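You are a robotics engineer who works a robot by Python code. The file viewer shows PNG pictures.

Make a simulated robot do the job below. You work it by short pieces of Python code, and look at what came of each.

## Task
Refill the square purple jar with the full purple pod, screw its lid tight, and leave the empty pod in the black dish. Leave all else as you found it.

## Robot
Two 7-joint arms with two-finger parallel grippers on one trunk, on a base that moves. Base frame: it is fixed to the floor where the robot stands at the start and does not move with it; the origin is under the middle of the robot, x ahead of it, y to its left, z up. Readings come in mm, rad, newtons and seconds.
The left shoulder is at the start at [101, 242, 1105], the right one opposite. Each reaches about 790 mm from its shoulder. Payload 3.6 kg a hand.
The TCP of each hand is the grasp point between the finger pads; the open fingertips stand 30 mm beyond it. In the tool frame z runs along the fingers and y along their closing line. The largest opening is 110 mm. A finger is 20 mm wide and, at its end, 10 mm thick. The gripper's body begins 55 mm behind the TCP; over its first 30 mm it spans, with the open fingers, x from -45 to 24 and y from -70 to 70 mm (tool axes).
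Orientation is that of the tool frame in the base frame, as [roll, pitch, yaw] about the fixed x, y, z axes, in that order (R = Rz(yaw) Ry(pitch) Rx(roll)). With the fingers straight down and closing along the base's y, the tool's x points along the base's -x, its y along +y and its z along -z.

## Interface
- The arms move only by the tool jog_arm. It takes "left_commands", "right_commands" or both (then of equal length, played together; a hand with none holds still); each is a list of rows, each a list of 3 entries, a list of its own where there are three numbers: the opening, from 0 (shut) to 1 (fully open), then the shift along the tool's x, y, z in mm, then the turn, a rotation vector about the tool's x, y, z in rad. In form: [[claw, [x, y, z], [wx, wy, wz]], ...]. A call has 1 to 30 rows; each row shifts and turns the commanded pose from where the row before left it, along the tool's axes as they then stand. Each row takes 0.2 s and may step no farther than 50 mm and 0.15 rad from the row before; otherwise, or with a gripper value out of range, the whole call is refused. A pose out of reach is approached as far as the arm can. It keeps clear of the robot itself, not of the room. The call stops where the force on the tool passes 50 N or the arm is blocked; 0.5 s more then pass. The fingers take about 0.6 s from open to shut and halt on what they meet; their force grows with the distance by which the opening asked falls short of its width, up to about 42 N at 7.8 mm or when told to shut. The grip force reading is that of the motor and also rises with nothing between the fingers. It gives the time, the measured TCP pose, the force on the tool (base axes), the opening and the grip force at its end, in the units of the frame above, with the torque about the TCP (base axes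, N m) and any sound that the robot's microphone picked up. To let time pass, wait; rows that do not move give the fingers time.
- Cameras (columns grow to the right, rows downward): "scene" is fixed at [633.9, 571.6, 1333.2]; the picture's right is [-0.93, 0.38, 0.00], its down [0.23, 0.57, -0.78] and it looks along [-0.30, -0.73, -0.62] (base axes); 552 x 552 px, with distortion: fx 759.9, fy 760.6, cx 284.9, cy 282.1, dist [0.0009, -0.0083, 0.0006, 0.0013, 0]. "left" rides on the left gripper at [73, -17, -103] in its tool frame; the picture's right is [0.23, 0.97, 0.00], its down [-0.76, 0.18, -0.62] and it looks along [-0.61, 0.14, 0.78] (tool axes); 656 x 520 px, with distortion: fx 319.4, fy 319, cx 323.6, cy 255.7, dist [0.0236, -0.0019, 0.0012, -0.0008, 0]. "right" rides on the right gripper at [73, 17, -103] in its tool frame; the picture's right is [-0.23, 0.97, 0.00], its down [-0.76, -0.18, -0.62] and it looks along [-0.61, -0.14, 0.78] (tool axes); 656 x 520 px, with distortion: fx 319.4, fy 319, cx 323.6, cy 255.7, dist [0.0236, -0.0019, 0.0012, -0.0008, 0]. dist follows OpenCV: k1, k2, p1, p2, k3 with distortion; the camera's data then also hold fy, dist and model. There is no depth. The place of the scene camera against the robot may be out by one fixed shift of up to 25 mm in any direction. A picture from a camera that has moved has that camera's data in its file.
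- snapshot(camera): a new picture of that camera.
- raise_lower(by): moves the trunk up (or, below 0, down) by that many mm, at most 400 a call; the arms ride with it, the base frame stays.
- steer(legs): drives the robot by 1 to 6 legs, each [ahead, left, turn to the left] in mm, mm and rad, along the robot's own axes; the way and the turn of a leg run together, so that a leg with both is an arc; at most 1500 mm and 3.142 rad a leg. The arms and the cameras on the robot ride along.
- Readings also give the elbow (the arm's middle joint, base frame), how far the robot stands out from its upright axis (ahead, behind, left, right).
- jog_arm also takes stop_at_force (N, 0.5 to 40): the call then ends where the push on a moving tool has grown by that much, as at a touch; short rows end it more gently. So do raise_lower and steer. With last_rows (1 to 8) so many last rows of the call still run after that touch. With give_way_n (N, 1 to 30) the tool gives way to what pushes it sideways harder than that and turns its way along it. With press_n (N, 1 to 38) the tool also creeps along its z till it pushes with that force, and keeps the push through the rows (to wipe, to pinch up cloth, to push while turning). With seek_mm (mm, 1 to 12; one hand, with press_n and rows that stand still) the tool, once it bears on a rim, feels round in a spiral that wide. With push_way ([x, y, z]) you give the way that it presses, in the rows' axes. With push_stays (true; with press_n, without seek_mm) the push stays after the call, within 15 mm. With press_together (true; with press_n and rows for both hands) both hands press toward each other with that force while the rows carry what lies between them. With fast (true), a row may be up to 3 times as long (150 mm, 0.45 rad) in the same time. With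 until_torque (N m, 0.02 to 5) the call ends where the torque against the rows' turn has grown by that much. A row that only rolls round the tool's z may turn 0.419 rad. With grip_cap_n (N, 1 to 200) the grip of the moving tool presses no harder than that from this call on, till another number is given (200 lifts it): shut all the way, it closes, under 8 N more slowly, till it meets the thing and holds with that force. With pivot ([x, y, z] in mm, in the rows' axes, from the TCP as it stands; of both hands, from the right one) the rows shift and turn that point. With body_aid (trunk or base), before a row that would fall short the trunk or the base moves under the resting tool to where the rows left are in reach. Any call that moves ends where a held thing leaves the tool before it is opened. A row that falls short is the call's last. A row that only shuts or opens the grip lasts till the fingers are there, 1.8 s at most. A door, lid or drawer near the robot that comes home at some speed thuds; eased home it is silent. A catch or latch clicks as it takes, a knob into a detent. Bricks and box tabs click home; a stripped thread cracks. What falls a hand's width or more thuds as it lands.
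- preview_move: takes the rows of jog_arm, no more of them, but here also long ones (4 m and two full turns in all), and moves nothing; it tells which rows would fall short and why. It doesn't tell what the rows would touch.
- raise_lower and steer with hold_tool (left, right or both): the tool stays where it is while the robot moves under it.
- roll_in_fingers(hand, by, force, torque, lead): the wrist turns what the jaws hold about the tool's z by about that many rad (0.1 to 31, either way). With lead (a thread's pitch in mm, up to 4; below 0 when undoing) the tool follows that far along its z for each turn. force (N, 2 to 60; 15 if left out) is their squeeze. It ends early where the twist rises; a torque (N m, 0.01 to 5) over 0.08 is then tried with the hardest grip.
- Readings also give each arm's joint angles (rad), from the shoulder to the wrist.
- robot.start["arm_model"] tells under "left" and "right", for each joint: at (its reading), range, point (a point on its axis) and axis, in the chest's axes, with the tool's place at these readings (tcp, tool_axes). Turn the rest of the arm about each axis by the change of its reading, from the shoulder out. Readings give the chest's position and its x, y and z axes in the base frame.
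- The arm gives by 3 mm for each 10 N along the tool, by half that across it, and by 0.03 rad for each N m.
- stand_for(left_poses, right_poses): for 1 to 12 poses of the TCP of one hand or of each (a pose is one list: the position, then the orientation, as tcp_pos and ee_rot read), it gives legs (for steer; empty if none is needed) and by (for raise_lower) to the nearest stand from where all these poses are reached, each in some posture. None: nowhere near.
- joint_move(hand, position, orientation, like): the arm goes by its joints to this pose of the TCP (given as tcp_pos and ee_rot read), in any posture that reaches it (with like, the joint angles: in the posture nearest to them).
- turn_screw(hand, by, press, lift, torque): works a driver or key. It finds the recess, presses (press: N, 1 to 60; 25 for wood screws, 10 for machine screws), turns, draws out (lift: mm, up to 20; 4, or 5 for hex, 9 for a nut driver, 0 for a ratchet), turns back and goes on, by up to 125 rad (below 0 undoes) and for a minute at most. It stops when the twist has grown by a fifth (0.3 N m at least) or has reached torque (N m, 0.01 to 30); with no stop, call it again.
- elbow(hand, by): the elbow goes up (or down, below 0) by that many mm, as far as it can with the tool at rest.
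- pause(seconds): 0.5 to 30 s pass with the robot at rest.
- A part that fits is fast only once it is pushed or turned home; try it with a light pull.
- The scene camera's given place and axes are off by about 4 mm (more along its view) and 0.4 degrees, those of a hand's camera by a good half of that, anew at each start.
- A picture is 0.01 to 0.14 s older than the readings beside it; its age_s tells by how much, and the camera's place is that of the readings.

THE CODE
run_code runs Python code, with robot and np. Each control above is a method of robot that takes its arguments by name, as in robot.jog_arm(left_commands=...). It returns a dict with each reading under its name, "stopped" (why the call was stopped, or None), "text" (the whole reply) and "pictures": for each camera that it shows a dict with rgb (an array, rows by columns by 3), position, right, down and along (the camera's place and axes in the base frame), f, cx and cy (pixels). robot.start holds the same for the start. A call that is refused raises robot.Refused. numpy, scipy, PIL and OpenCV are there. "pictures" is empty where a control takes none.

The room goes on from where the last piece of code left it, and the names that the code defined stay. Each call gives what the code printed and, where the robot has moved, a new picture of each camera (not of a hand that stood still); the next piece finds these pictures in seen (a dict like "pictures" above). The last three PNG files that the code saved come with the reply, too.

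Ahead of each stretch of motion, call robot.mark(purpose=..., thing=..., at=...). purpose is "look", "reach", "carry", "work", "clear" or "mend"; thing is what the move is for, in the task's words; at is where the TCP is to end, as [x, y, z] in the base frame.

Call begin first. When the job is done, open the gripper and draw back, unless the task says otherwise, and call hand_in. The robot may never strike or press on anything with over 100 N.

Request:
begin()

```text
The code runs in /workdir/runs/start0.
time: 0.0
left_tcp_pos: [390.3, 290.2, 924.5]
left_ee_rot: [3.141, 0.0, 3.14]
left_wrist_force: [0.6, -0.2, -0.1]
left_moment: [0.03, 0.0, -0.01]
left_grip_width: 110.3
left_grip_force: 0.0
left_joint angles: [-0.321, 2.232, 0.382, 2.325, -1.634, 1.19, -2.484]
left_elbow: [225.3, 481.5, 1259.8]
right_tcp_pos: [341.5, -69.7, 1001.7]
right_ee_rot: [-3.141, -0.001, 3.139]
right_wrist_force: [0.4, -0.4, 0.1]
right_moment: [0.02, -0.01, -0.01]
right_grip_width: 109.9
right_grip_force: 0.0
right_joint angles: [1.986, 0.456, -1.414, 2.264, -1.958, 2.018, -1.983]
right_elbow: [389.5, -351.9, 1165.3]
trunk travel left (down, up): [-222.0, 541.0]
robot x, y, heading: [-2.7, -0.5, -0.003]
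stands out: [455.0, 270.0, 559.0, 415.0]
chest position: [82.2, -0.2, 1109.7]
chest axes: [[0.974, 0.0, -0.2265], [0.0, 1.0, -0.0001], [0.2265, 0.0001, 0.974]]
at 0 s; pictures: scene, right, left
```

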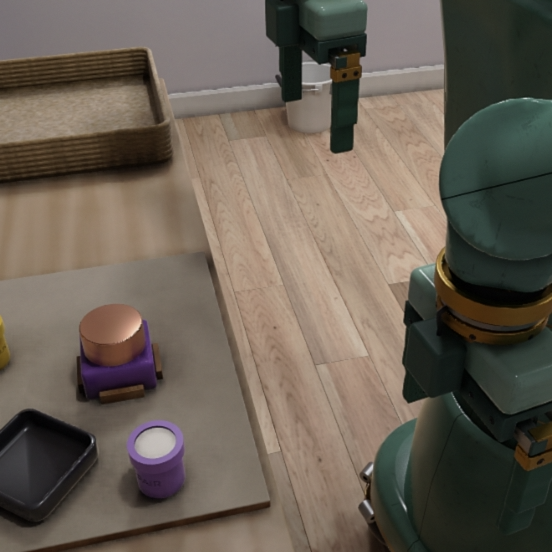

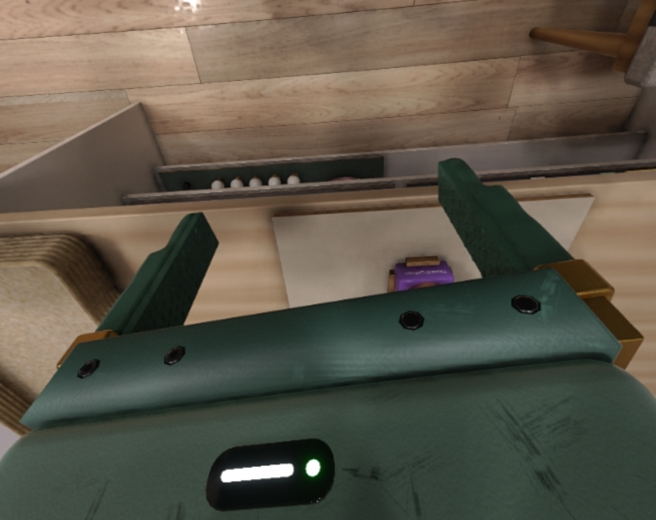

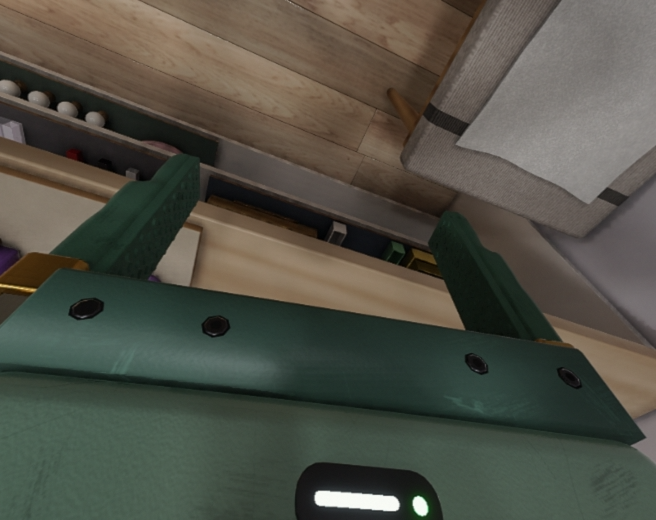

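```python
import numpy as np, cv2
from PIL import Image
from scipy.spatial.transform import Rotation as Rot
np.set_printoptions(precision=3, suppress=True, linewidth=150)
S=robot.start
print(S.keys())
for k,v in S['pictures'].items():
    print(k,{a:b for a,b in v.items() if a!='rgb'})
print(S['arm_model'])
def crop(p,x0,y0,x1,y1,s,name):
    im=Image.fromarray(np.asarray(p['rgb']).astype(np.uint8)).crop((x0,y0,x1,y1)).resize((int((x1-x0)*s),int((y1-y0)*s)),Image.BICUBIC)
    im.save(name)
sc=S['pictures']['scene']
crop(sc,0,270,280,552,4,'a.png')
crop(S['pictures']['right'],340,220,520,320,6,'b.png')
```

```text
dict_keys(['stopped', 'text', 'time', 'left_tcp_pos', 'left_ee_rot', 'left_wrist_force', 'left_moment', 'left_grip_width', 'left_grip_force', 'left_joint angles', 'left_elbow', 'right_tcp_pos', 'right_ee_rot', 'right_wrist_force', 'right_moment', 'right_grip_width', 'right_grip_force', 'right_joint angles', 'right_elbow', 'trunk travel left (down, up)', 'robot x, y, heading', 'stands out', 'chest position', 'chest axes', 'pictures', 'arm_model'])
scene {'position': array([ 633.9,  571.6, 1333.2]), 'right': array([-0.926,  0.378,  0.   ]), 'down': array([ 0.235,  0.575, -0.784]), 'along': array([-0.296, -0.726, -0.621]), 'f': 759.9, 'cx': 284.9, 'cy': 282.1, 'fy': 760.6, 'dist': array([ 0.001, -0.008,  0.001,  0.001,  0.   ]), 'model': 'radial', 'age_s': 0.117}
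right {'position': array([ 269.7,  -50.1, 1104.4]), 'right': array([0.225, 0.974, 0.001]), 'down': array([ 0.762, -0.176,  0.623]), 'along': array([ 0.607, -0.139, -0.782]), 'f': 319.4, 'cx': 323.6, 'cy': 255.7, 'fy': 319.0, 'dist': array([ 0.024, -0.002,  0.001, -0.001,  0.   ]), 'model': 'radial', 'age_s': 0.03}
left {'position': array([ 316.,  272., 1028.]), 'right': array([-0.227,  0.974,  0.001]), 'down': array([0.762, 0.177, 0.623]), 'along': array([ 0.607,  0.142, -0.782]), 'f': 319.4, 'cx': 323.6, 'cy': 255.7, 'fy': 319.0, 'dist': array([ 0.024, -0.002,  0.001, -0.001,  0.   ]), 'model': 'radial', 'age_s': 0.031}
{'left': {'at': [-0.32184, 2.23158, 0.38223, 2.3246, -1.63328, 1.19049, -2.48325], 'range': [[-1.15192, 2.96706], [-0.40143, 2.56563], [-2.56563, 2.56563], [0.03491, 2.51327], [-2.86234, 2.86234], [-2.86234, 2.86234], [-3.00197, 3.00197]], 'point': [[19.3, 173.6, 0.2], [19.3, 241.6, 0.2], [37.5, 315.5, 54.7], [108.2, 481.2, 181.5], [184.9, 428.3, 156.0], [297.9, 289.8, 76.0], [310.3, 289.8, 22.4]], 'axis': [[0.0, -1.0, -0.0001], [0.9489, 0.0001, -0.3157], [-0.1937, -0.7895, -0.5824], [0.1227, 0.5695, -0.8128], [-0.577, 0.7073, 0.4085], [0.4026, 0.6849, 0.6073], [-0.2266, -0.0002, 0.974]], 'slides': [False, False, False, False, False, False, False], 'tcp': [340.9, 289.8, -109.1], 'tool_axes': [[-0.974, 0.0, -0.2266], [-0.0001, 1.0, 0.0002], [0.2266, 0.0002, -0.974]]}, 'right': {'at': [1.98549, 0.45623, -1.41441, 2.26369, -1.95896, 2.01708, -1.982], 'range': [[-1.15192, 2.96706], [-0.40143, 2.56563], [-2.56563, 2.56563], [0.03491, 2.51327], [-2.86234, 2.86234], [-2.86234, 2.86234], [-3.00197, 3.00197]], 'point': [[19.3, -173.8, 0.1], [19.3, -241.8, 0.1], [96.2, -283.1, 34.0], [285.4, -353.4, 122.4], [285.5, -258.0, 137.7], [233.3, -69.2, 140.3], [245.7, -69.2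, 86.8]], 'axis': [[0.0, -1.0, -0.0001], [0.4034, 0.0001, -0.915], [0.8215, -0.4405, 0.3621], [-0.4613, -0.14, 0.8761], [-0.2667, 0.9637, 0.0135], [-0.6605, 0.3456, -0.6666], [0.2259, 0.0, -0.9742]], 'slides': [False, False, False, False, False, False, False], 'tcp': [276.2, -69.2, -44.7], 'tool_axes': [[-0.9742, -0.0007, -0.2259], [-0.0007, 1.0, -0.0001], [0.2259, 0.0, -0.9742]]}}
at 0 s; pictures: a.png, b.png
```

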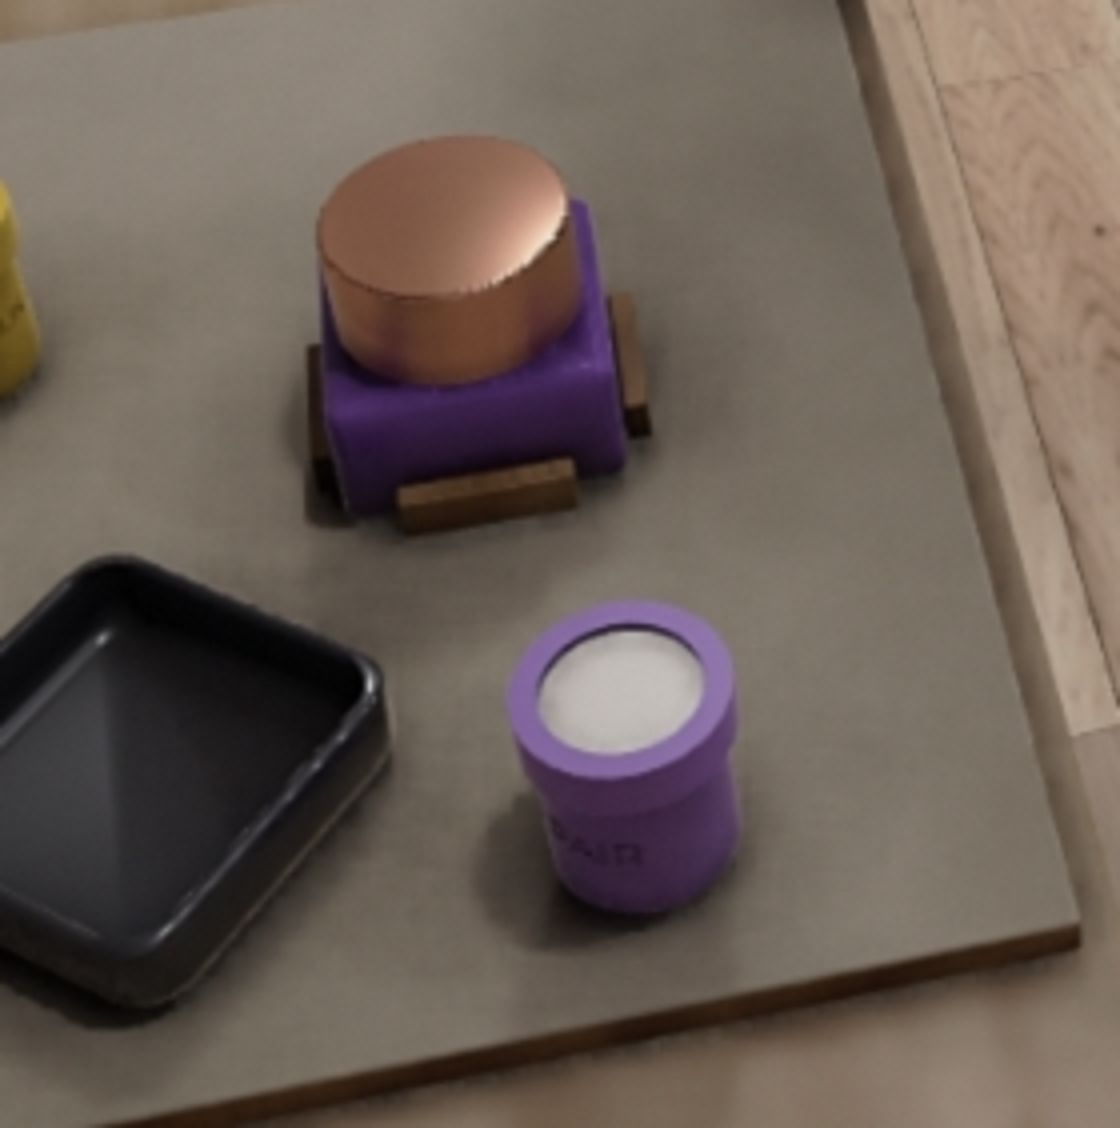

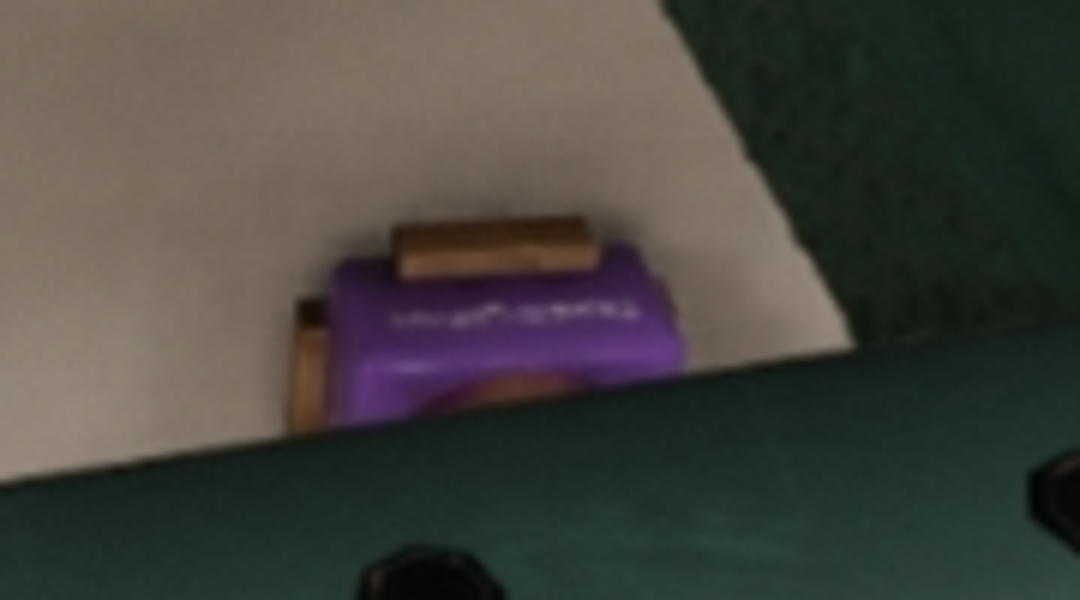

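```python
def Kd(p):
    return np.array([[p['f'],0,p['cx']],[0,p.get('fy',p['f']),p['cy']],[0,0,1.]]), np.array(p['dist'],float)
def Rc(p): return np.array([p['right'],p['down'],p['along']],float)
def ray(p,uv):
    K,d=Kd(p)
    n=cv2.undistortPoints(np.array([[uv]],float),K,d)[0,0]
    v=Rc(p).T@np.array([n[0],n[1],1.]); return np.array(p['position'],float), v/np.linalg.norm(v)
def proj(p,X):
    K,d=Kd(p); X=np.atleast_2d(np.array(X,float))
    c=(X-np.array(p['position']))@Rc(p).T
    uv,_=cv2.projectPoints(c,np.zeros(3),np.zeros(3),K,d); return uv[:,0]
def tri(*obs):
    A=np.zeros((3,3));b=np.zeros(3); rs=[]
    for p,uv in obs:
        o,v=ray(p,uv); M=np.eye(3)-np.outer(v,v); A+=M;b+=M@o; rs.append((o,M))
    X=np.linalg.solve(A,b); return X,[round(float(np.linalg.norm(M@(X-o))),1) for o,M in rs]
def onz(p,uv,z):
    o,v=ray(p,uv); return o+v*(z-o[2])/v[2]
P0=S['pictures']
crop(P0['left'],0,150,260,330,4,'a.png')
crop(P0['right'],250,170,630,330,3,'b.png')
crop(sc,150,220,330,552,3,'c.png')
print(tri((sc,(207,252)),(P0['right'],(272,217))))
print(tri((sc,(269.5,501.5)),(P0['right'],(594,196))))
print(tri((sc,(269.5,501.5)),(P0['left'],(200,230))))
print(tri((P0['right'],(594,196)),(P0['left'],(200,230))))
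```

```text
(array([ 441.745, -148.933,  794.085]), [1.0, 1.0])
(array([499.986, 202.631, 784.981]), [2.5, 2.5])
(array([498.669, 202.147, 785.684]), [2.2, 2.2])
(array([500.398, 200.106, 786.468]), [0.7, 0.7])
at 0 s; pictures: a.png, b.png, c.png
```

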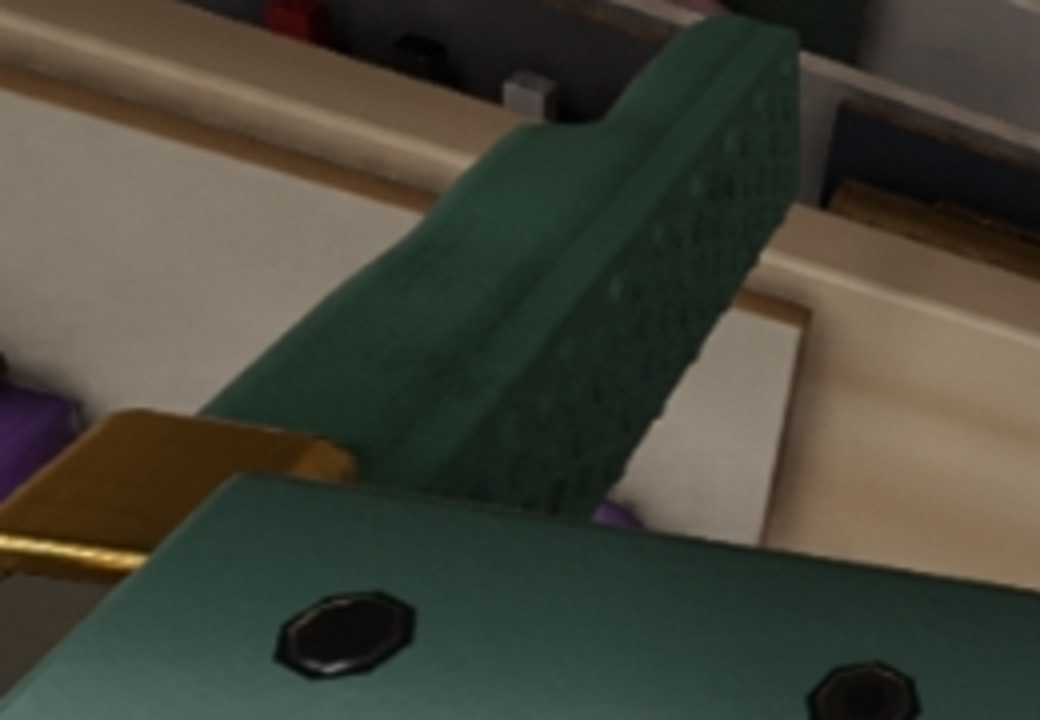

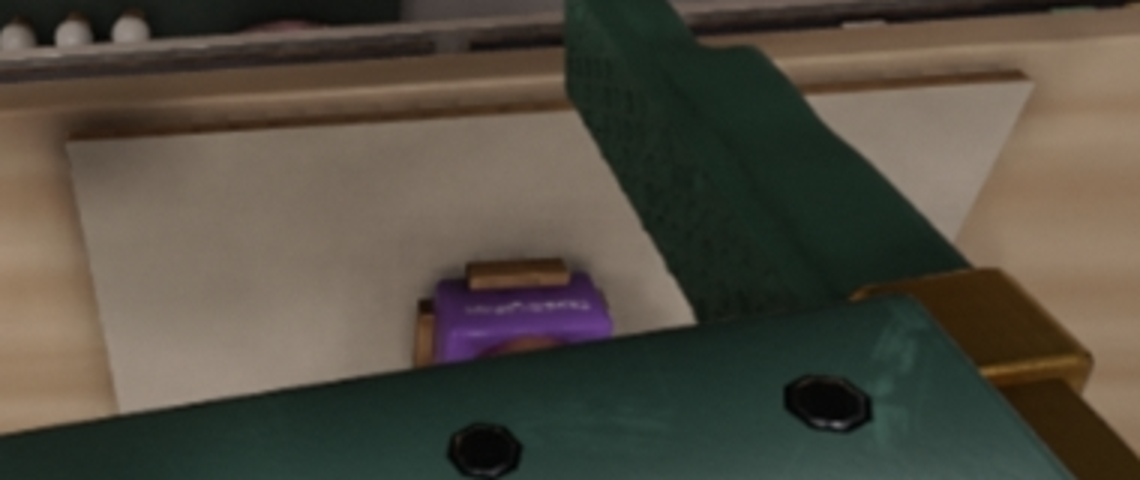

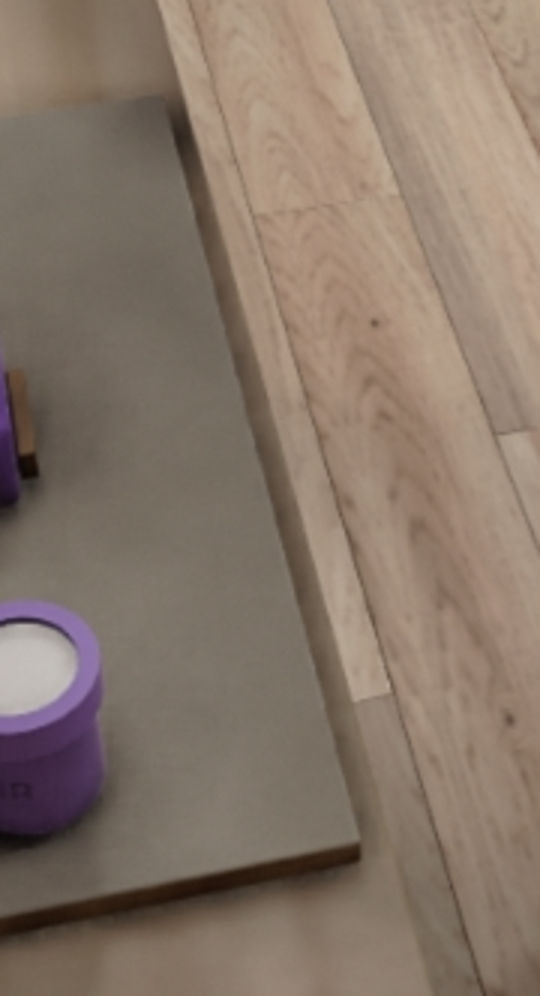

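```python
R0,L0=P0['right'],P0['left']
B=tri((R0,(593.8,196.5)),(L0,(200.3,230.8))); print('B',B)
zb=B[0][2]
print('A right',onz(R0,(272.2,216.8),zb),'A scene',onz(sc,(203.8,251.8),zb),'B scene',onz(sc,(268.8,500.2),zb))
def s4(x,y): return (x/4-.5,270+y/4-.5)
def r6(x,y): return (340+x/6-.5,220+y/6-.5)
# near cleat top corners
print('cleat', tri((sc,s4(631,293)),(R0,r6(398,250))), tri((sc,s4(649,402)),(R0,r6(598,240))))
print('cleat bottom', tri((sc,s4(651,434)),(R0,r6(585,216))))
print('jar top corner', tri((sc,s4(585,203)),(R0,r6(352,365))), tri((sc,s4(610,368)),(R0,r6(683,345))))
for n,uv in dict(jarFL=(350,517),jarFR=(626,468),cl1=(405,535),cl2=(578,505),podbot=(645,912),dish1=(150,1008),dish2=(392,750)).items():
    print(n,onz(sc,s4(*uv),zb))
for z in (830,840,850,860):
    print(z,'lid',onz(sc,s4(443,215),z),np.linalg.norm(onz(sc,s4(318,235),z)-onz(sc,s4(569,198),z)),'pod',onz(sc,s4(622,689),z),np.linalg.norm(onz(sc,s4(508,700),z)-onz(sc,s4(736,678),z)))
```

```text
B (array([501.304, 200.306, 786.227]), [0.6, 0.6])
A right [ 446.817 -151.858  786.227] A scene [ 442.005 -160.052  786.227] B scene [498.46  203.644 786.227]
cleat (array([538.181,  -7.745, 799.68 ]), [0.8, 0.8]) (array([544.249,  32.28 , 799.917]), [0.6, 0.6])
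cleat bottom (array([545.363,  32.642, 789.933]), [0.0, 0.0])
jar top corner (array([545.12 , -21.411, 822.381]), [0.3, 0.3]) (array([553.912,  41.873, 823.794]), [0.6, 0.6])
jarFL [619.839  28.496 786.227]
jarFR [553.548  37.936 786.227]
cl1 [608.638  39.391 786.227]
cl2 [567.55   45.58  786.227]
podbot [582.95  166.276 786.227]
dish1 [684.316 150.46  786.227]
dish2 [624.432 102.805 786.227]
830 lid [580.24  -21.159 830.   ] 61.7897781279012 pod [577.052 142.645 830.   ] 47.682745331919804
840 lid [581.306  -9.379 840.   ] 60.561841360653574 pod [578.181 151.17  840.   ] 46.73515500338417
850 lid [582.373   2.401 850.   ] 59.33390459340592 pod [579.311 159.694 850.   ] 45.78756467484844
860 lid [583.439  14.18  860.   ] 58.10596782615828 pod [580.441 168.219 860.   ] 44.83997434631261
at 0 s; pictures: none, as the robot has not moved
```

```python
for n,uv in dict(d1=(118,555),d2=(385,668),d3=(150,955)).items():
    print(n,[onz(sc,s4(*uv),z) for z in (805,810)])
pi=np.pi
D=[pi,0,pi]
print(robot.stand_for(left_poses=[[582,3,860]+D,[582,3,930]+D,[685,95,850]+D,[685,95,920]+D,[578,148,855]+D],right_poses=[[582,3,858]+D,[582,3,930]+D,[520,-190,930]+D]))
print(robot.preview_move(right_commands=[[1,[-240,73,72],[0,0,0]],[1,[0,0,72],[0,0,0]]])['text'])
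print(robot.preview_move(left_commands=[[1,[-192,-287,0],[0,0,0]],[1,[0,0,65],[0,0,0]],[1,[0,0,-65],[0,0,0]],[1,[-103,92,0],[0,0,0]],[1,[0,0,70],[0,0,0]]])['text'])
```

```text
d1 [array([672.379,  38.693, 805.   ]), array([672.015,  43.737, 810.   ])]
d2 [array([621.665,  95.559, 805.   ]), array([621.781, 100.065, 810.   ])]
d3 [array([680.825, 152.218, 805.   ]), array([680.38 , 156.188, 810.   ])]
{'stopped': None, 'text': 'legs: [[150.0, 0.0, 0.0]]\nby: 0.0', 'legs': [[150.0, 0.0, 0.0]], 'by': 0.0, 'pictures': {}}
every row is in reach
left hand would fall short: row 1, 2, 3, 4, 5 (row 1: joint 1, 2 at its end (1 is at the shoulder); short by 153.0 mm and 0.0 rad; the last pose is in reach with the trunk moved by -150.0 mm; with body_aid the robot looks for a place from which the rows are in reach)
at 0 s; pictures: scene
```

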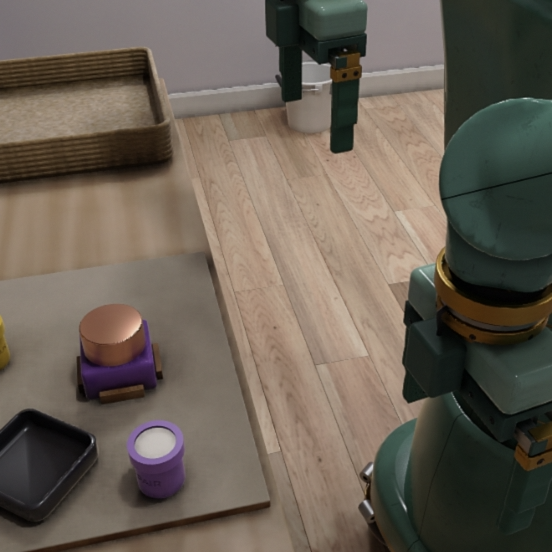

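```python
from scipy.optimize import least_squares
AM=S['arm_model']
def fk(hand,q,st,full=False):
    m=AM[hand]; Rr=np.eye(3); t=np.zeros(3); pts=[]
    for i in range(7):
        a=np.array(m['axis'][i]); p=np.array(m['point'][i])
        pts.append(Rr@p+t)
        Ri=Rot.from_rotvec(a/np.linalg.norm(a)*(q[i]-m['at'][i])).as_matrix()
        t=t+Rr@(p-Ri@p); Rr=Rr@Ri
    C=np.array(st['chest axes']).T; c=np.array(st['chest position'])
    P=C@(Rr@np.array(m['tcp'])+t)+c; Rt=C@Rr@np.array(m['tool_axes']).T
    if full: return P,Rt,[C@x+c for x in pts]
    return P,Rt
for h in('left','right'): print(fk(h,S[h+'_joint angles'],S,True))
def RR(e): return Rot.from_euler('xyz',e).as_matrix()
def ik(hand,P,Rt,q0,st,w=0.3):
    rg=np.array(AM[hand]['range']); q0=np.clip(q0,rg[:,0]+.01,rg[:,1]-.01)
    def f(q):
        p,r=fk(hand,q,st)
        return np.r_[p-P,200*Rot.from_matrix(r@Rt.T).as_rotvec(),w*(q-q0)]
    s=least_squares(f,q0,bounds=(rg[:,0],rg[:,1])); return s.x,np.linalg.norm(s.fun[:6])
rng=np.random.default_rng(0)
for P in ([582,3,860],[677,97,850]):
    print(P)
    rg=np.array(AM['left']['range'])
    for i in range(10):
        q,e=ik('left',np.array(P,float),RR(D),rng.uniform(rg[:,0],rg[:,1]),S)
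        print(q,round(e,1),fk('left',q,S,True)[2][3])
for z in (100,200,300): print(onz(sc,(372,470),z),onz(sc,(372,520),z))
print([onz(R0,uv,780) for uv in ((20,219),(250,206),(420,197),(640,179))])
```

```text
(array([389.67 , 289.591, 926.373]), array([[-1.   ,  0.002,  0.001],
       [ 0.002,  1.   ,  0.001],
       [-0.001,  0.001, -1.   ]]), [array([ 101.044,  173.4  , 1105.506]), array([ 101.044,  241.4  , 1105.499]), array([ 131.09 ,  315.281, 1154.504]), array([ 228.617,  480.938, 1262.113]), array([ 297.543,  428.023, 1219.917]), array([ 389.47 ,  289.518, 1116.4  ]), array([ 389.478,  289.539, 1061.385])])
(array([ 340.8  ,  -69.513, 1003.807]), array([[-1.   , -0.002, -0.001],
       [-0.002,  1.   , -0.001],
       [ 0.001, -0.001, -1.   ]]), [array([ 101.021, -174.   , 1105.443]), array([ 101.021, -242.   , 1105.45 ]), array([ 183.601, -283.277, 1121.099]), array([ 387.895, -353.522, 1164.472]), array([ 391.391, -258.122, 1179.368]), array([ 341.015,  -69.355, 1193.713]), array([ 340.947,  -69.401, 1138.796])])
[582, 3, 860]
[ 1.136 -0.289 -0.414  1.119  2.085  2.794  2.465] 0.0 [350.609 141.294 944.638]
[ 2.967  1.403  2.566  2.513 -1.148 -0.368 -3.002] 396.0 [ 137.858  551.625 1129.594]
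[ 1.7   -0.401  2.566  0.035 -1.874 -1.963  1.024] 52.0 [ 390.61   134.098 1052.473]
[-1.152  2.566  1.012  1.502 -0.963  0.92   3.002] 175.8 [ 374.1    390.554 1142.524]
[ 1.517 -0.108 -1.103  0.762 -2.862  2.264  3.002] 38.5 [ 399.972  181.929 1032.804]
[-1.152  2.566  1.193  1.803 -1.806  1.063 -2.224] 121.1 [ 374.475  388.566 1147.383]
[ 1.77   0.071 -1.723  1.118 -2.048  1.704 -2.615] 0.0 [ 414.028  234.859 1092.2  ]
[ 1.909  0.032 -1.975  1.118 -1.722  1.504 -2.56 ] 0.0 [ 413.054  224.399 1128.7  ]
[ 1.725 -0.393 -2.566  0.035 -2.862 -2.108  1.139] 61.4 [ 380.535  107.146 1060.399]
[ 1.607  0.073 -1.437  1.119  1.979 -1.944  1.663] 0.0 [ 409.342  235.36  1049.868]
[677, 97, 850]
[-1.152  2.566  1.119  1.516  2.002 -1.062  1.179] 109.9 [ 374.386  389.297 1145.345]
[ 1.845  0.026 -2.096  0.661 -1.571  1.507 -3.002] 8.8 [ 413.909  224.293 1105.498]
[-1.152  2.566  1.027  1.283 -1.181  1.065  3.002] 142.2 [ 374.149  390.371 1142.895]
[ 1.849 -0.401  2.378  0.461  0.371  1.54   2.759] 0.0 [ 396.776  138.046 1099.506]
[ 1.669 -0.25   0.364  0.035  2.188  1.794  2.82 ] 2.5 [ 406.872  174.29  1093.335]
[ 1.772 -0.401  2.566  0.282 -0.013  1.461 -3.002] 70.0 [ 393.658  134.098 1073.281]
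[ 1.467 -0.18  -0.312  0.463  0.952 -2.093  1.016] 0.0 [ 398.783  176.605 1032.461]
[ 1.46  -0.294  0.196  0.463  0.426 -2.089  0.889] 0.0 [ 393.762  156.365 1032.924]
[ 1.816 -0.163 -2.566  0.313 -1.065  1.595  3.002] 3.1 [ 406.656  175.016 1086.283]
[ 1.487 -0.359  0.515  0.462  1.858  2.039  2.568] 0.0 [ 391.619  145.156 1038.534]
[ 112.441 -246.64   100.   ] [ 165.458 -144.285  100.   ]
[ 154.726 -180.289  200.   ] [203.443 -86.234 200.   ]
[ 197.011 -113.938  300.   ] [241.429 -28.183 300.   ]
[array([ 387.825, -439.985,  780.   ]), array([ 430.736, -174.047,  780.   ]), array([463.087,  17.421, 780.   ]), array([494.793, 246.577, 780.   ])]
at 0 s; pictures: none, as the robot has not moved
```

```python
print('panel foot',onz(R0,(140,104),0), 'stool leg',onz(R0,(533,35),0),onz(L0,(390,92),0))
print('stool corner',[onz(L0,(403,165),z) for z in (400,450)],[onz(L0,(582,236),z) for z in (400,450)],[onz(L0,(490,0),z) for z in (400,450)])
print('shelf item',tri((R0,(293,180)),(L0,(95,118))), tri((R0,(384,156)),(L0,(219,142))))
st=dict(S); st['chest position']=np.array(S['chest position'])+[100,0,0]
q=np.array([1.95,0.45,-1.7,1.8,-1.7,1.5,-2.3])
for P in ([560,170,930],[582,3,930],[582,3,860],[677,97,920],[677,97,850],[578,148,855]):
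    q,e=ik('left',np.array(P,float),RR(D),q,st); print(P,q,round(e,1),fk('left',q,st,True)[2][3])
q=np.array(S['right_joint angles'])
for P in ([582,3,930],[582,3,860],[560,-200,930]):
    q,e=ik('right',np.array(P,float),RR(D),q,st); print(P,q,round(e,1),fk('right',q,st,True)[2][3])
```

```text
panel foot [ 393.49  -675.755    0.   ] stool leg [482.474 508.249   0.   ] [475.106 508.296   0.   ]
stool corner [array([534.604, 490.238, 400.   ]), array([517.2  , 472.862, 450.   ])] [array([605.229, 968.082, 400.   ]), array([582.201, 912.661, 450.   ])] [array([260.978, 519.27 , 400.   ]), array([265.359, 499.583, 450.   ])]
shelf item (array([ 684.539, -245.413,  152.534]), [0.7, 0.7]) (array([693.512,  52.249, 101.312]), [1.1, 1.1])
[560, 170, 930] [ 2.118  0.729 -1.907  2.031 -1.895  1.627 -2.383] 0.0 [ 442.426  428.593 1175.313]
[582, 3, 930] [ 2.029  0.207 -1.802  1.653 -1.85   1.644 -2.236] 0.0 [ 505.491  277.56  1170.183]
[582, 3, 860] [ 1.897  0.19  -1.866  1.637 -1.939  1.534 -2.17 ] 0.0 [ 512.008  272.867 1127.637]
[677, 97, 920] [ 2.007  0.343 -1.881  1.395 -1.826  1.644 -2.637] 0.0 [ 499.483  320.14  1159.478]
[677, 97, 850] [ 1.873  0.329 -1.906  1.37  -1.88   1.523 -2.577] 0.0 [ 505.056  316.141 1118.51 ]
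[578, 148, 855] [ 1.928  0.626 -1.929  1.917 -2.006  1.509 -2.311] 0.0 [ 468.87   402.153 1130.148]
[582, 3, 930] [ 1.881  0.207 -1.623  1.636 -2.081  1.854 -2.304] 0.0 [ 511.467 -277.604 1129.418]
[582, 3, 860] [ 1.747  0.2   -1.684  1.62  -2.165  1.745 -2.253] 0.0 [ 512.024 -275.551 1086.193]
[560, -200, 930] [ 1.932  0.849 -1.683  2.051 -2.079  1.84  -2.527] 0.0 [ 427.403 -457.031 1132.477]
at 0 s; pictures: none, as the robot has not moved
```

```python
last=S
def keep(r,show=True):
    global last
    last=r
    if show: print(r['text'])
    return r
def pose(h,r=None):
    r=r or last
    return np.array(r[h+'_tcp_pos'],float),RR(r[h+'_ee_rot'])
def path_rows(P,R,way,R1=None,g0=1,g1=None,step=40,rstep=0.13,blend=25,ease=True):
    # rows along a polyline with rounded corners, turning and opening on the way
    g1=g0 if g1 is None else g1; R1=R if R1 is None else R1
    pts=[np.array(P,float)]+[np.array(w,float) for w in way]
    dense=[pts[0]]
    for i in range(1,len(pts)-1):
        a,b,c=pts[i-1],pts[i],pts[i+1]; la,lc=np.linalg.norm(b-a),np.linalg.norm(c-b)
        d=min(blend,la/2,lc/2); s=b+(a-b)*d/la; e=b+(c-b)*d/lc
        dense+=[(1-t)**2*s+2*t*(1-t)*b+t*t*e for t in np.linspace(0,1,10)]
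    dense.append(pts[-1]); dense=np.array(dense)
    cum=np.r_[0,np.cumsum(np.linalg.norm(np.diff(dense,axis=0),axis=1))]; L=cum[-1]
    rv=Rot.from_matrix(R.T@R1).as_rotvec()
    k=1.3 if ease else 1
    n=int(max(1,np.ceil(k*L/step),np.ceil(k*np.linalg.norm(rv)/rstep)))
    rows=[];p0,r0=pts[0],R
    for i in range(1,n+1):
        t=i/n; u=(0.4*t+0.6*(3*t*t-2*t**3)) if ease else t
        p=np.array([np.interp(u*L,cum,dense[:,j]) for j in range(3)]) if L>0 else p0
        r=R@Rot.from_rotvec(rv*u).as_matrix()
        rows.append([float(g0+(g1-g0)*t),(r0.T@(p-p0)).tolist(),Rot.from_matrix(r0.T@r).as_rotvec().tolist()])
        p0,r0=p,r
    return rows
RD=RR(D)
robot.mark(purpose='reach',thing='lid of the square purple jar',at=[582,3,925])
keep(robot.steer(legs=[[100,0,0]]))
if not last['stopped']:
    p,R=pose('right')
    keep(robot.jog_arm(right_commands=path_rows(p,R,[[582,3,925]],RD,1,0.85)))
    P1=last['pictures']
```

```text
time: 1.8
left_tcp_pos: [489.2, 291.7, 925.0]
left_ee_rot: [3.141, -0.002, -3.141]
left_wrist_force: [0.3, -0.3, 0.8]
left_moment: [0.02, 0.02, 0.05]
left_grip_width: 110.3
left_grip_force: 0.0
left_joint angles: [-0.323, 2.232, 0.382, 2.323, -1.634, 1.19, -2.484]
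left_elbow: [326.1, 481.3, 1258.9]
right_tcp_pos: [441.5, -68.1, 1002.0]
right_ee_rot: [-3.141, -0.001, 3.141]
right_wrist_force: [-0.2, -0.4, 0.0]
right_moment: [-0.03, -0.02, 0.0]
right_grip_width: 109.9
right_grip_force: 0.0
right_joint angles: [1.984, 0.456, -1.415, 2.262, -1.958, 2.018, -1.983]
right_elbow: [486.2, -352.0, 1164.0]
trunk travel left (down, up): [-222.0, 541.0]
robot x, y, heading: [103.1, -2.7, 0.0]
stands out: [455.0, 291.0, 559.0, 415.0]
chest position: [181.6, 0.4, 1109.1]
chest axes: [[0.974, 0.0017, -0.2267], [-0.0018, 1.0, 0.0], [0.2267, 0.0005, 0.974]]
time: 3.6
left_tcp_pos: [488.7, 291.8, 925.0]
left_ee_rot: [3.141, 0.0, -3.141]
left_wrist_force: [0.4, -0.6, 0.3]
left_moment: [0.0, -0.03, 0.01]
left_grip_width: 110.3
left_grip_force: 0.1
left_joint angles: [-0.323, 2.232, 0.382, 2.323, -1.634, 1.19, -2.484]
left_elbow: [326.1, 481.3, 1258.9]
right_tcp_pos: [580.6, 4.3, 925.0]
right_ee_rot: [-3.138, -0.005, -3.138]
right_wrist_force: [-0.8, -0.7, 0.2]
right_moment: [0.01, -0.01, 0.01]
right_grip_width: 93.1
right_grip_force: 0.1
right_joint angles: [1.888, 0.206, -1.642, 1.637, -2.061, 1.833, -2.293]
right_elbow: [511.0, -279.0, 1132.2]
right joints allow a turn about the tool's z of: [5.76, -0.698]
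trunk travel left (down, up): [-222.0, 541.0]
robot x, y, heading: [102.9, -2.7, 0.0]
stands out: [541.0, 291.0, 559.0, 332.0]
chest position: [181.1, 0.5, 1109.1]
chest axes: [[0.974, 0.0017, -0.2264], [-0.0017, 1.0, -0.0002], [0.2264, 0.0006, 0.974]]
at 4 s; pictures: scene, right, left
```

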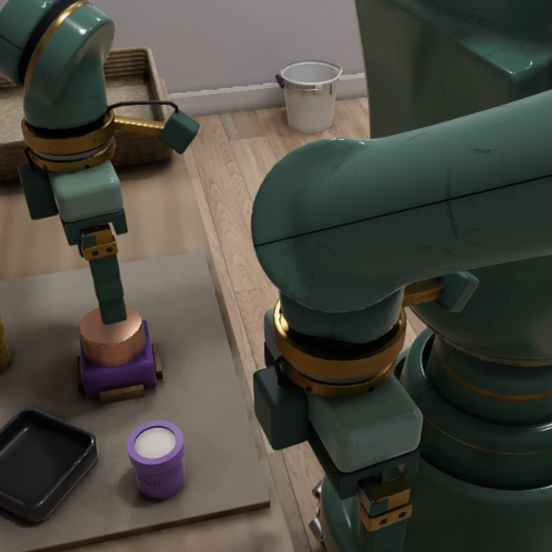

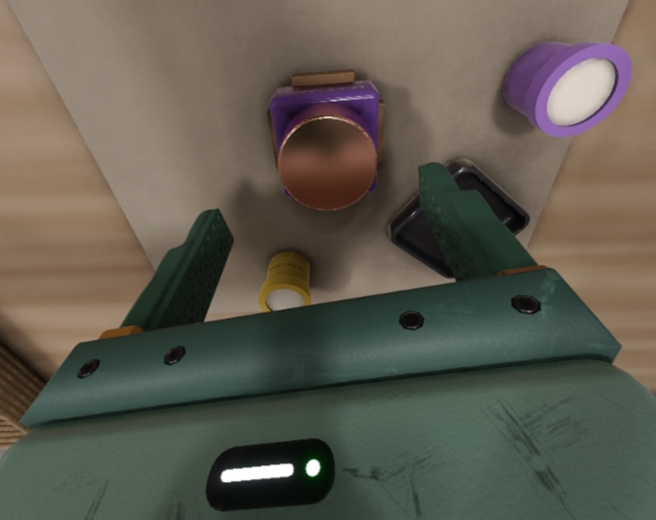

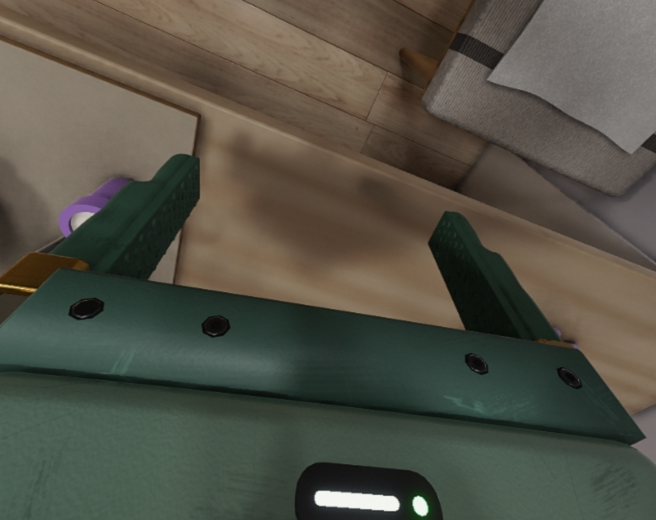

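```python
P1=dict(seen)
for k,v in P1.items(): print(k,v['position'],v['along'],v['age_s'])
crop(P1['right'],255,60,405,220,6,'a.png')
crop(P1['right'],490,25,650,150,6,'b.png')
crop(P1['left'],510,300,610,370,8,'c.png')
```

```text
scene [ 633.9  571.6 1333.2] [-0.296 -0.726 -0.621] 0.12
right [ 509.2   21.4 1029.2] [ 0.604 -0.144 -0.784] 0.033
left [ 414.9  273.2 1027.5] [ 0.606  0.143 -0.782] 0.034
at 4 s; pictures: a.png, b.png, c.png
```

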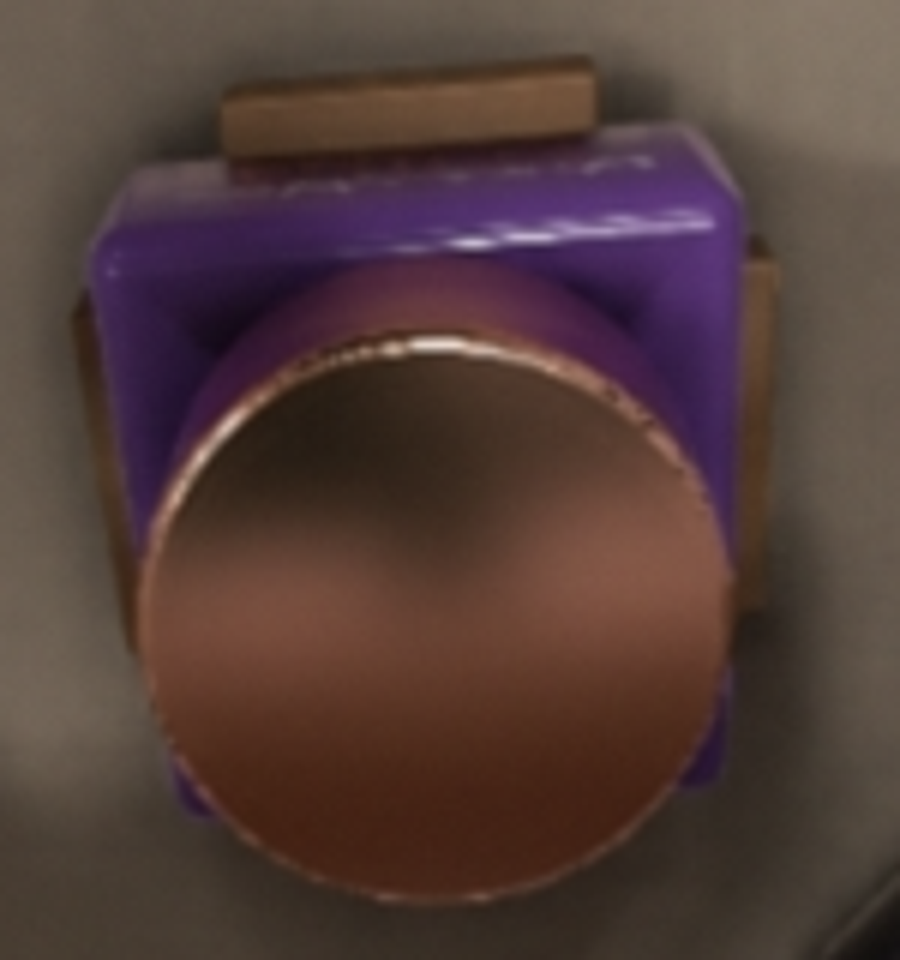

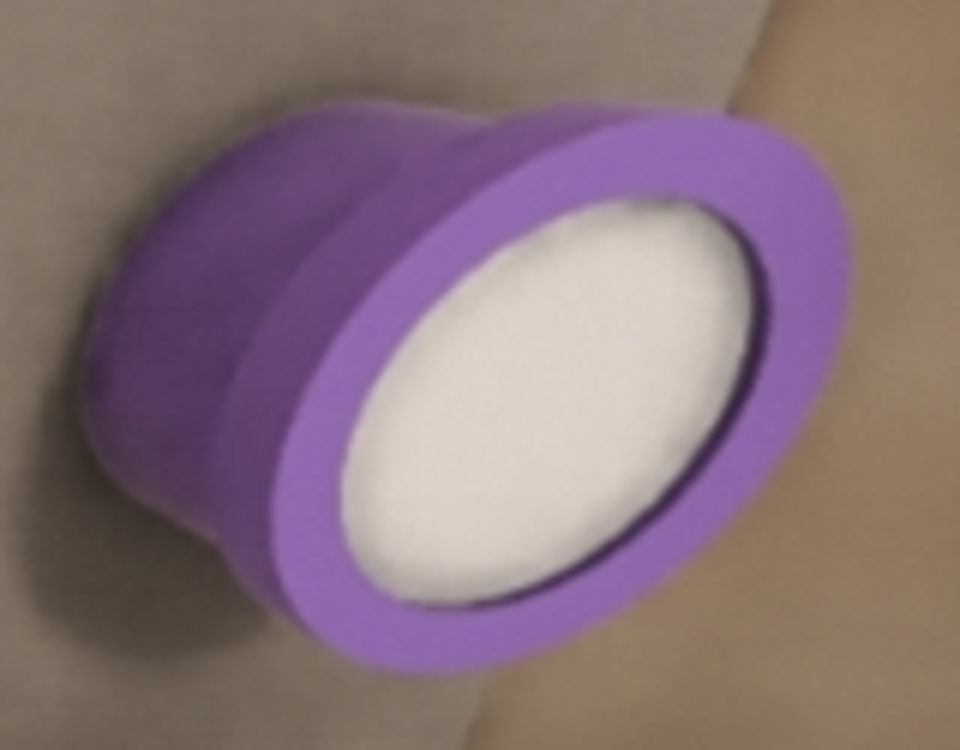

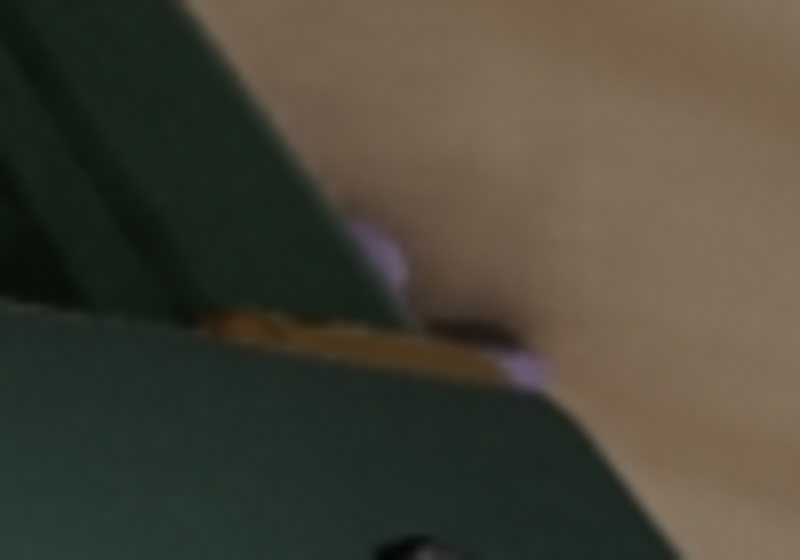

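```python
def cp(x0,y0,s,pts): return [(x0+x/s-.5,y0+y/s-.5) for x,y in pts]
def fitc(obs,x0,fix=None):
    # horizontal circle cx,cy,z,r to pixel points of several cameras
    fix=fix or {}
    def full(x):
        x=np.array(x,float)
        for k,v in fix.items(): x[k]=v
        return x
    def f(x):
        x=full(x)
        return np.array([np.linalg.norm(onz(p,uv,x[2])[:2]-x[:2])-x[3] for p,pts in obs for uv in pts])
    s=least_squares(f,x0); return full(s.x),round(float(np.sqrt(np.mean(s.fun**2))),2)
lidR=cp(255,60,6,[(430,333),(300,362),(200,450),(150,550),(140,640),(170,750),(260,852),(350,893),(430,904),(540,885),(640,820),(705,720),(731,600),(705,490),(640,402),(540,350)])
lidS=cp(0,270,4,[(318,235),(340,185),(400,147),(470,135),(530,150),(568,195),(555,240),(500,282),(420,297),(350,281)])
podR=cp(490,25,6,[(700,112),(600,128),(500,178),(400,262),(320,365),(272,490),(285,600),(350,660),(440,674),(540,652),(650,585),(760,470),(830,350),(853,250),(830,170),(770,122)])
podS=cp(0,270,4,[(508,700),(530,645),(580,610),(640,600),(700,620),(735,675),(720,730),(670,768),(600,778),(535,753)])
podRi=cp(490,25,6,[(660,192),(560,212),(450,285),(370,390),(341,490),(370,580),(450,609),(560,585),(680,495),(750,385),(771,295),(740,218)])
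podSi=cp(0,270,4,[(538,700),(560,652),(630,622),(685,640),(705,685),(680,733),(612,755),(560,740)])
print('lid',fitc([(P1['right'],lidR),(sc,lidS)],[582,3,850,29]))
print('pod',fitc([(P1['right'],podR),(sc,podS)],[578,148,837,23]))
print('pod inner',fitc([(P1['right'],podRi),(sc,podSi)],[578,148,837,17]))
for z in (846,850,854):
    print(z,fitc([(P1['right'],lidR)],[582,3,850,29],{2:z}),fitc([(sc,lidS)],[582,3,850,29],{2:z}))
for z in (834,838,842):
    print(z,fitc([(P1['right'],podR)],[578,148,837,23],{2:z}),fitc([(sc,podS)],[578,148,837,23],{2:z}))
c=cp(255,60,6,[(222,103),(596,68)])
print('cleat',tri((P1['right'],c[0]),(R0,r6(398,250))),tri((P1['right'],c[1]),(R0,r6(598,240))))
print('cleat',tri((P1['right'],c[0]),(sc,s4(631,293))),tri((P1['right'],c[1]),(sc,s4(649,402))))
print('corner',tri((P1['left'],(198.5,116)),(R0,(593.8,196.5)),(L0,(200.3,230.8))))
lidB=cp(255,60,6,[(430,255),(300,285),(200,385),(560,280),(660,370)]); lidBS=cp(0,270,4,[(345,345),(400,376),(450,381),(520,365),(570,325)])
print('lid bottom',fitc([(P1['right'],lidB),(sc,lidBS)],[582,3,826,29],{3:29.3}))
```

```text
lid (array([582.136,   5.494, 852.634,  28.736]), 0.48)
pod (array([579.002, 147.201, 836.24 ,  22.992]), 1.05)
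pod inner (array([578.781, 147.286, 836.207,  17.104]), 0.81)
846 (array([584.744,   5.01 , 846.   ,  29.494]), 0.28) (array([581.62 ,  -2.488, 846.   ,  29.633]), 0.2)
850 (array([583.094,   5.367, 850.   ,  28.85 ]), 0.28) (array([582.049,   2.226, 850.   ,  29.389]), 0.2)
854 (array([581.445,   5.725, 854.   ,  28.206]), 0.27) (array([582.479,   6.939, 854.   ,  29.146]), 0.2)
834 (array([580.633, 148.437, 834.   ,  22.879]), 0.32) (array([577.255, 145.642, 834.   ,  23.79 ]), 0.44)
838 (array([579.169, 145.834, 838.   ,  22.41 ]), 0.32) (array([577.709, 149.055, 838.   ,  23.6  ]), 0.44)
842 (array([577.705, 143.23 , 842.   ,  21.942]), 0.31) (array([578.163, 152.469, 842.   ,  23.409]), 0.43)
cleat (array([540.896,  -7.535, 796.038]), [0.8, 0.8]) (array([546.485,  32.277, 797.069]), [1.1, 1.1])
cleat (array([539.653,  -7.315, 801.237]), [0.8, 0.8]) (array([545.46 ,  31.37 , 800.019]), [0.9, 0.9])
corner (array([499.998, 200.607, 786.418]), [2.0, 1.7, 0.4])
lid bottom (array([582.353,   5.593, 825.819,  29.3  ]), 0.39)
at 4 s; pictures: none, as the robot has not moved
```

```python
def Rz(a): return Rot.from_rotvec([0,0,a]).as_matrix()
J=np.array([582.5,5.0])
robot.mark(purpose='reach',thing='lid of the square purple jar',at=[582.5,5,860])
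p,R=pose('right')
keep(robot.jog_arm(right_commands=path_rows(p,R,[[*J,860]],RD@Rz(1.5),0.85,0.70,rstep=0.15)))
P2=last['pictures']
crop(P2['right'],200,130,460,330,4,'a.png'); crop(P2['scene'],30,240,210,420,5,'b.png')
```

```text
time: 6.9
left_tcp_pos: [488.8, 291.8, 925.0]
left_ee_rot: [3.141, -0.002, -3.141]
left_wrist_force: [-0.6, 0.8, -0.4]
left_moment: [0.03, -0.02, -0.01]
left_grip_width: 110.3
left_grip_force: 0.0
left_joint angles: [-0.321, 2.231, 0.382, 2.325, -1.632, 1.192, -2.485]
left_elbow: [326.1, 481.3, 1258.9]
right_tcp_pos: [584.3, 3.4, 859.5]
right_ee_rot: [3.138, -0.007, 1.639]
right_wrist_force: [0.0, -0.6, -0.5]
right_moment: [0.03, 0.01, 0.0]
right_grip_width: 78.0
right_grip_force: 0.1
right_joint angles: [1.611, 0.206, -1.511, 1.62, -2.391, 1.944, -0.866]
right_elbow: [505.5, -276.3, 1049.5]
right joints allow a turn about the tool's z of: [4.189, -2.269]
trunk travel left (down, up): [-222.0, 541.0]
robot x, y, heading: [102.9, -2.7, 0.0]
stands out: [543.0, 291.0, 559.0, 333.0]
chest position: [181.5, 1.4, 1107.8]
chest axes: [[0.9739, 0.0017, -0.2271], [-0.0018, 1.0, -0.0002], [0.2271, 0.0006, 0.9739]]
Traceback (most recent call last):
  File "code10", line 8, in <module>
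    crop(P2['right'],200,130,460,330,4,'a.png'); crop(P2['scene'],30,240,210,420,5,'b.png')
         ~~^^^^^^^^^
KeyError: 'right'
at 7 s; pictures: scene, right
```

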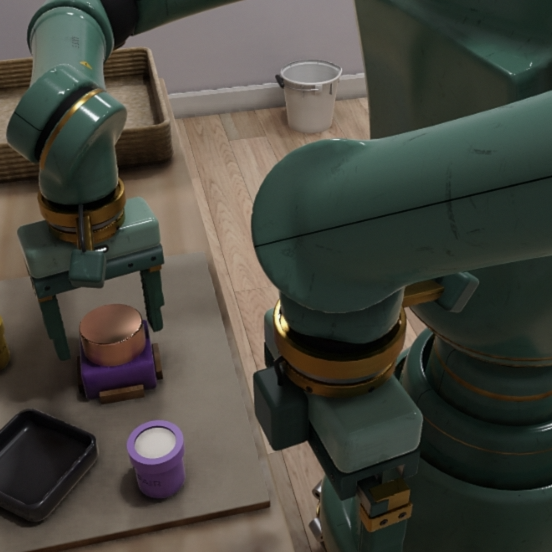

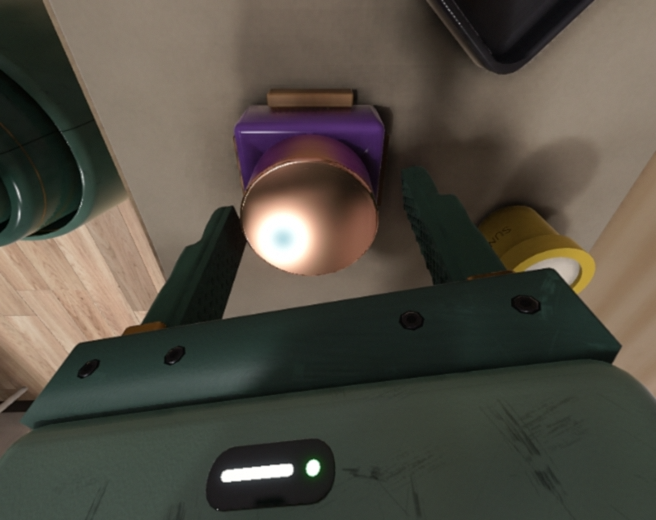

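```python
P2=dict(seen)
from scipy.ndimage import map_coordinates, gaussian_filter
def edgepts(p,c,angs=None,w=2.5,sig=0.8):
    # strongest colour edge along radial lines near a horizontal circle
    im=gaussian_filter(np.asarray(p['rgb'],float),(sig,sig,0)); out=[]
    for a in (np.linspace(0,2*pi,48,endpoint=False) if angs is None else angs):
        rs=np.linspace(c[3]-w,c[3]+w,41)
        uv=proj(p,np.c_[c[0]+rs*np.cos(a),c[1]+rs*np.sin(a),np.full(41,c[2])])
        v=np.stack([map_coordinates(im[...,k],[uv[:,1],uv[:,0]],order=3) for k in range(3)],1)
        g=np.linalg.norm(np.gradient(v,axis=0),axis=1); i=int(np.argmax(g))
        if 1<i<39: out.append(tuple(uv[i]))
    return out
def show(p,box,s,name,circles=(),pts=()):
    x0,y0,x1,y1=box
    im=np.array(Image.fromarray(np.asarray(p['rgb']).astype(np.uint8)).crop(box).resize((int((x1-x0)*s),int((y1-y0)*s)),Image.BICUBIC))
    for c in circles:
        a=np.linspace(0,2*pi,60,endpoint=False)
        for u,v in proj(p,np.c_[c[0]+c[3]*np.cos(a),c[1]+c[3]*np.sin(a),np.full(60,c[2])]):
            cv2.circle(im,(int((u+.5-x0)*s),int((v+.5-y0)*s)),1,(0,255,0),-1)
    for u,v in pts: cv2.circle(im,(int((u+.5-x0)*s),int((v+.5-y0)*s)),2,(255,0,0),-1)
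    Image.fromarray(im).save(name)
show(P2['right'],(200,80,440,300),5,'a.png',[[582.5,5,851,29],[582.5,5,825,29]])
```

```text
at 7 s; pictures: a.png
```

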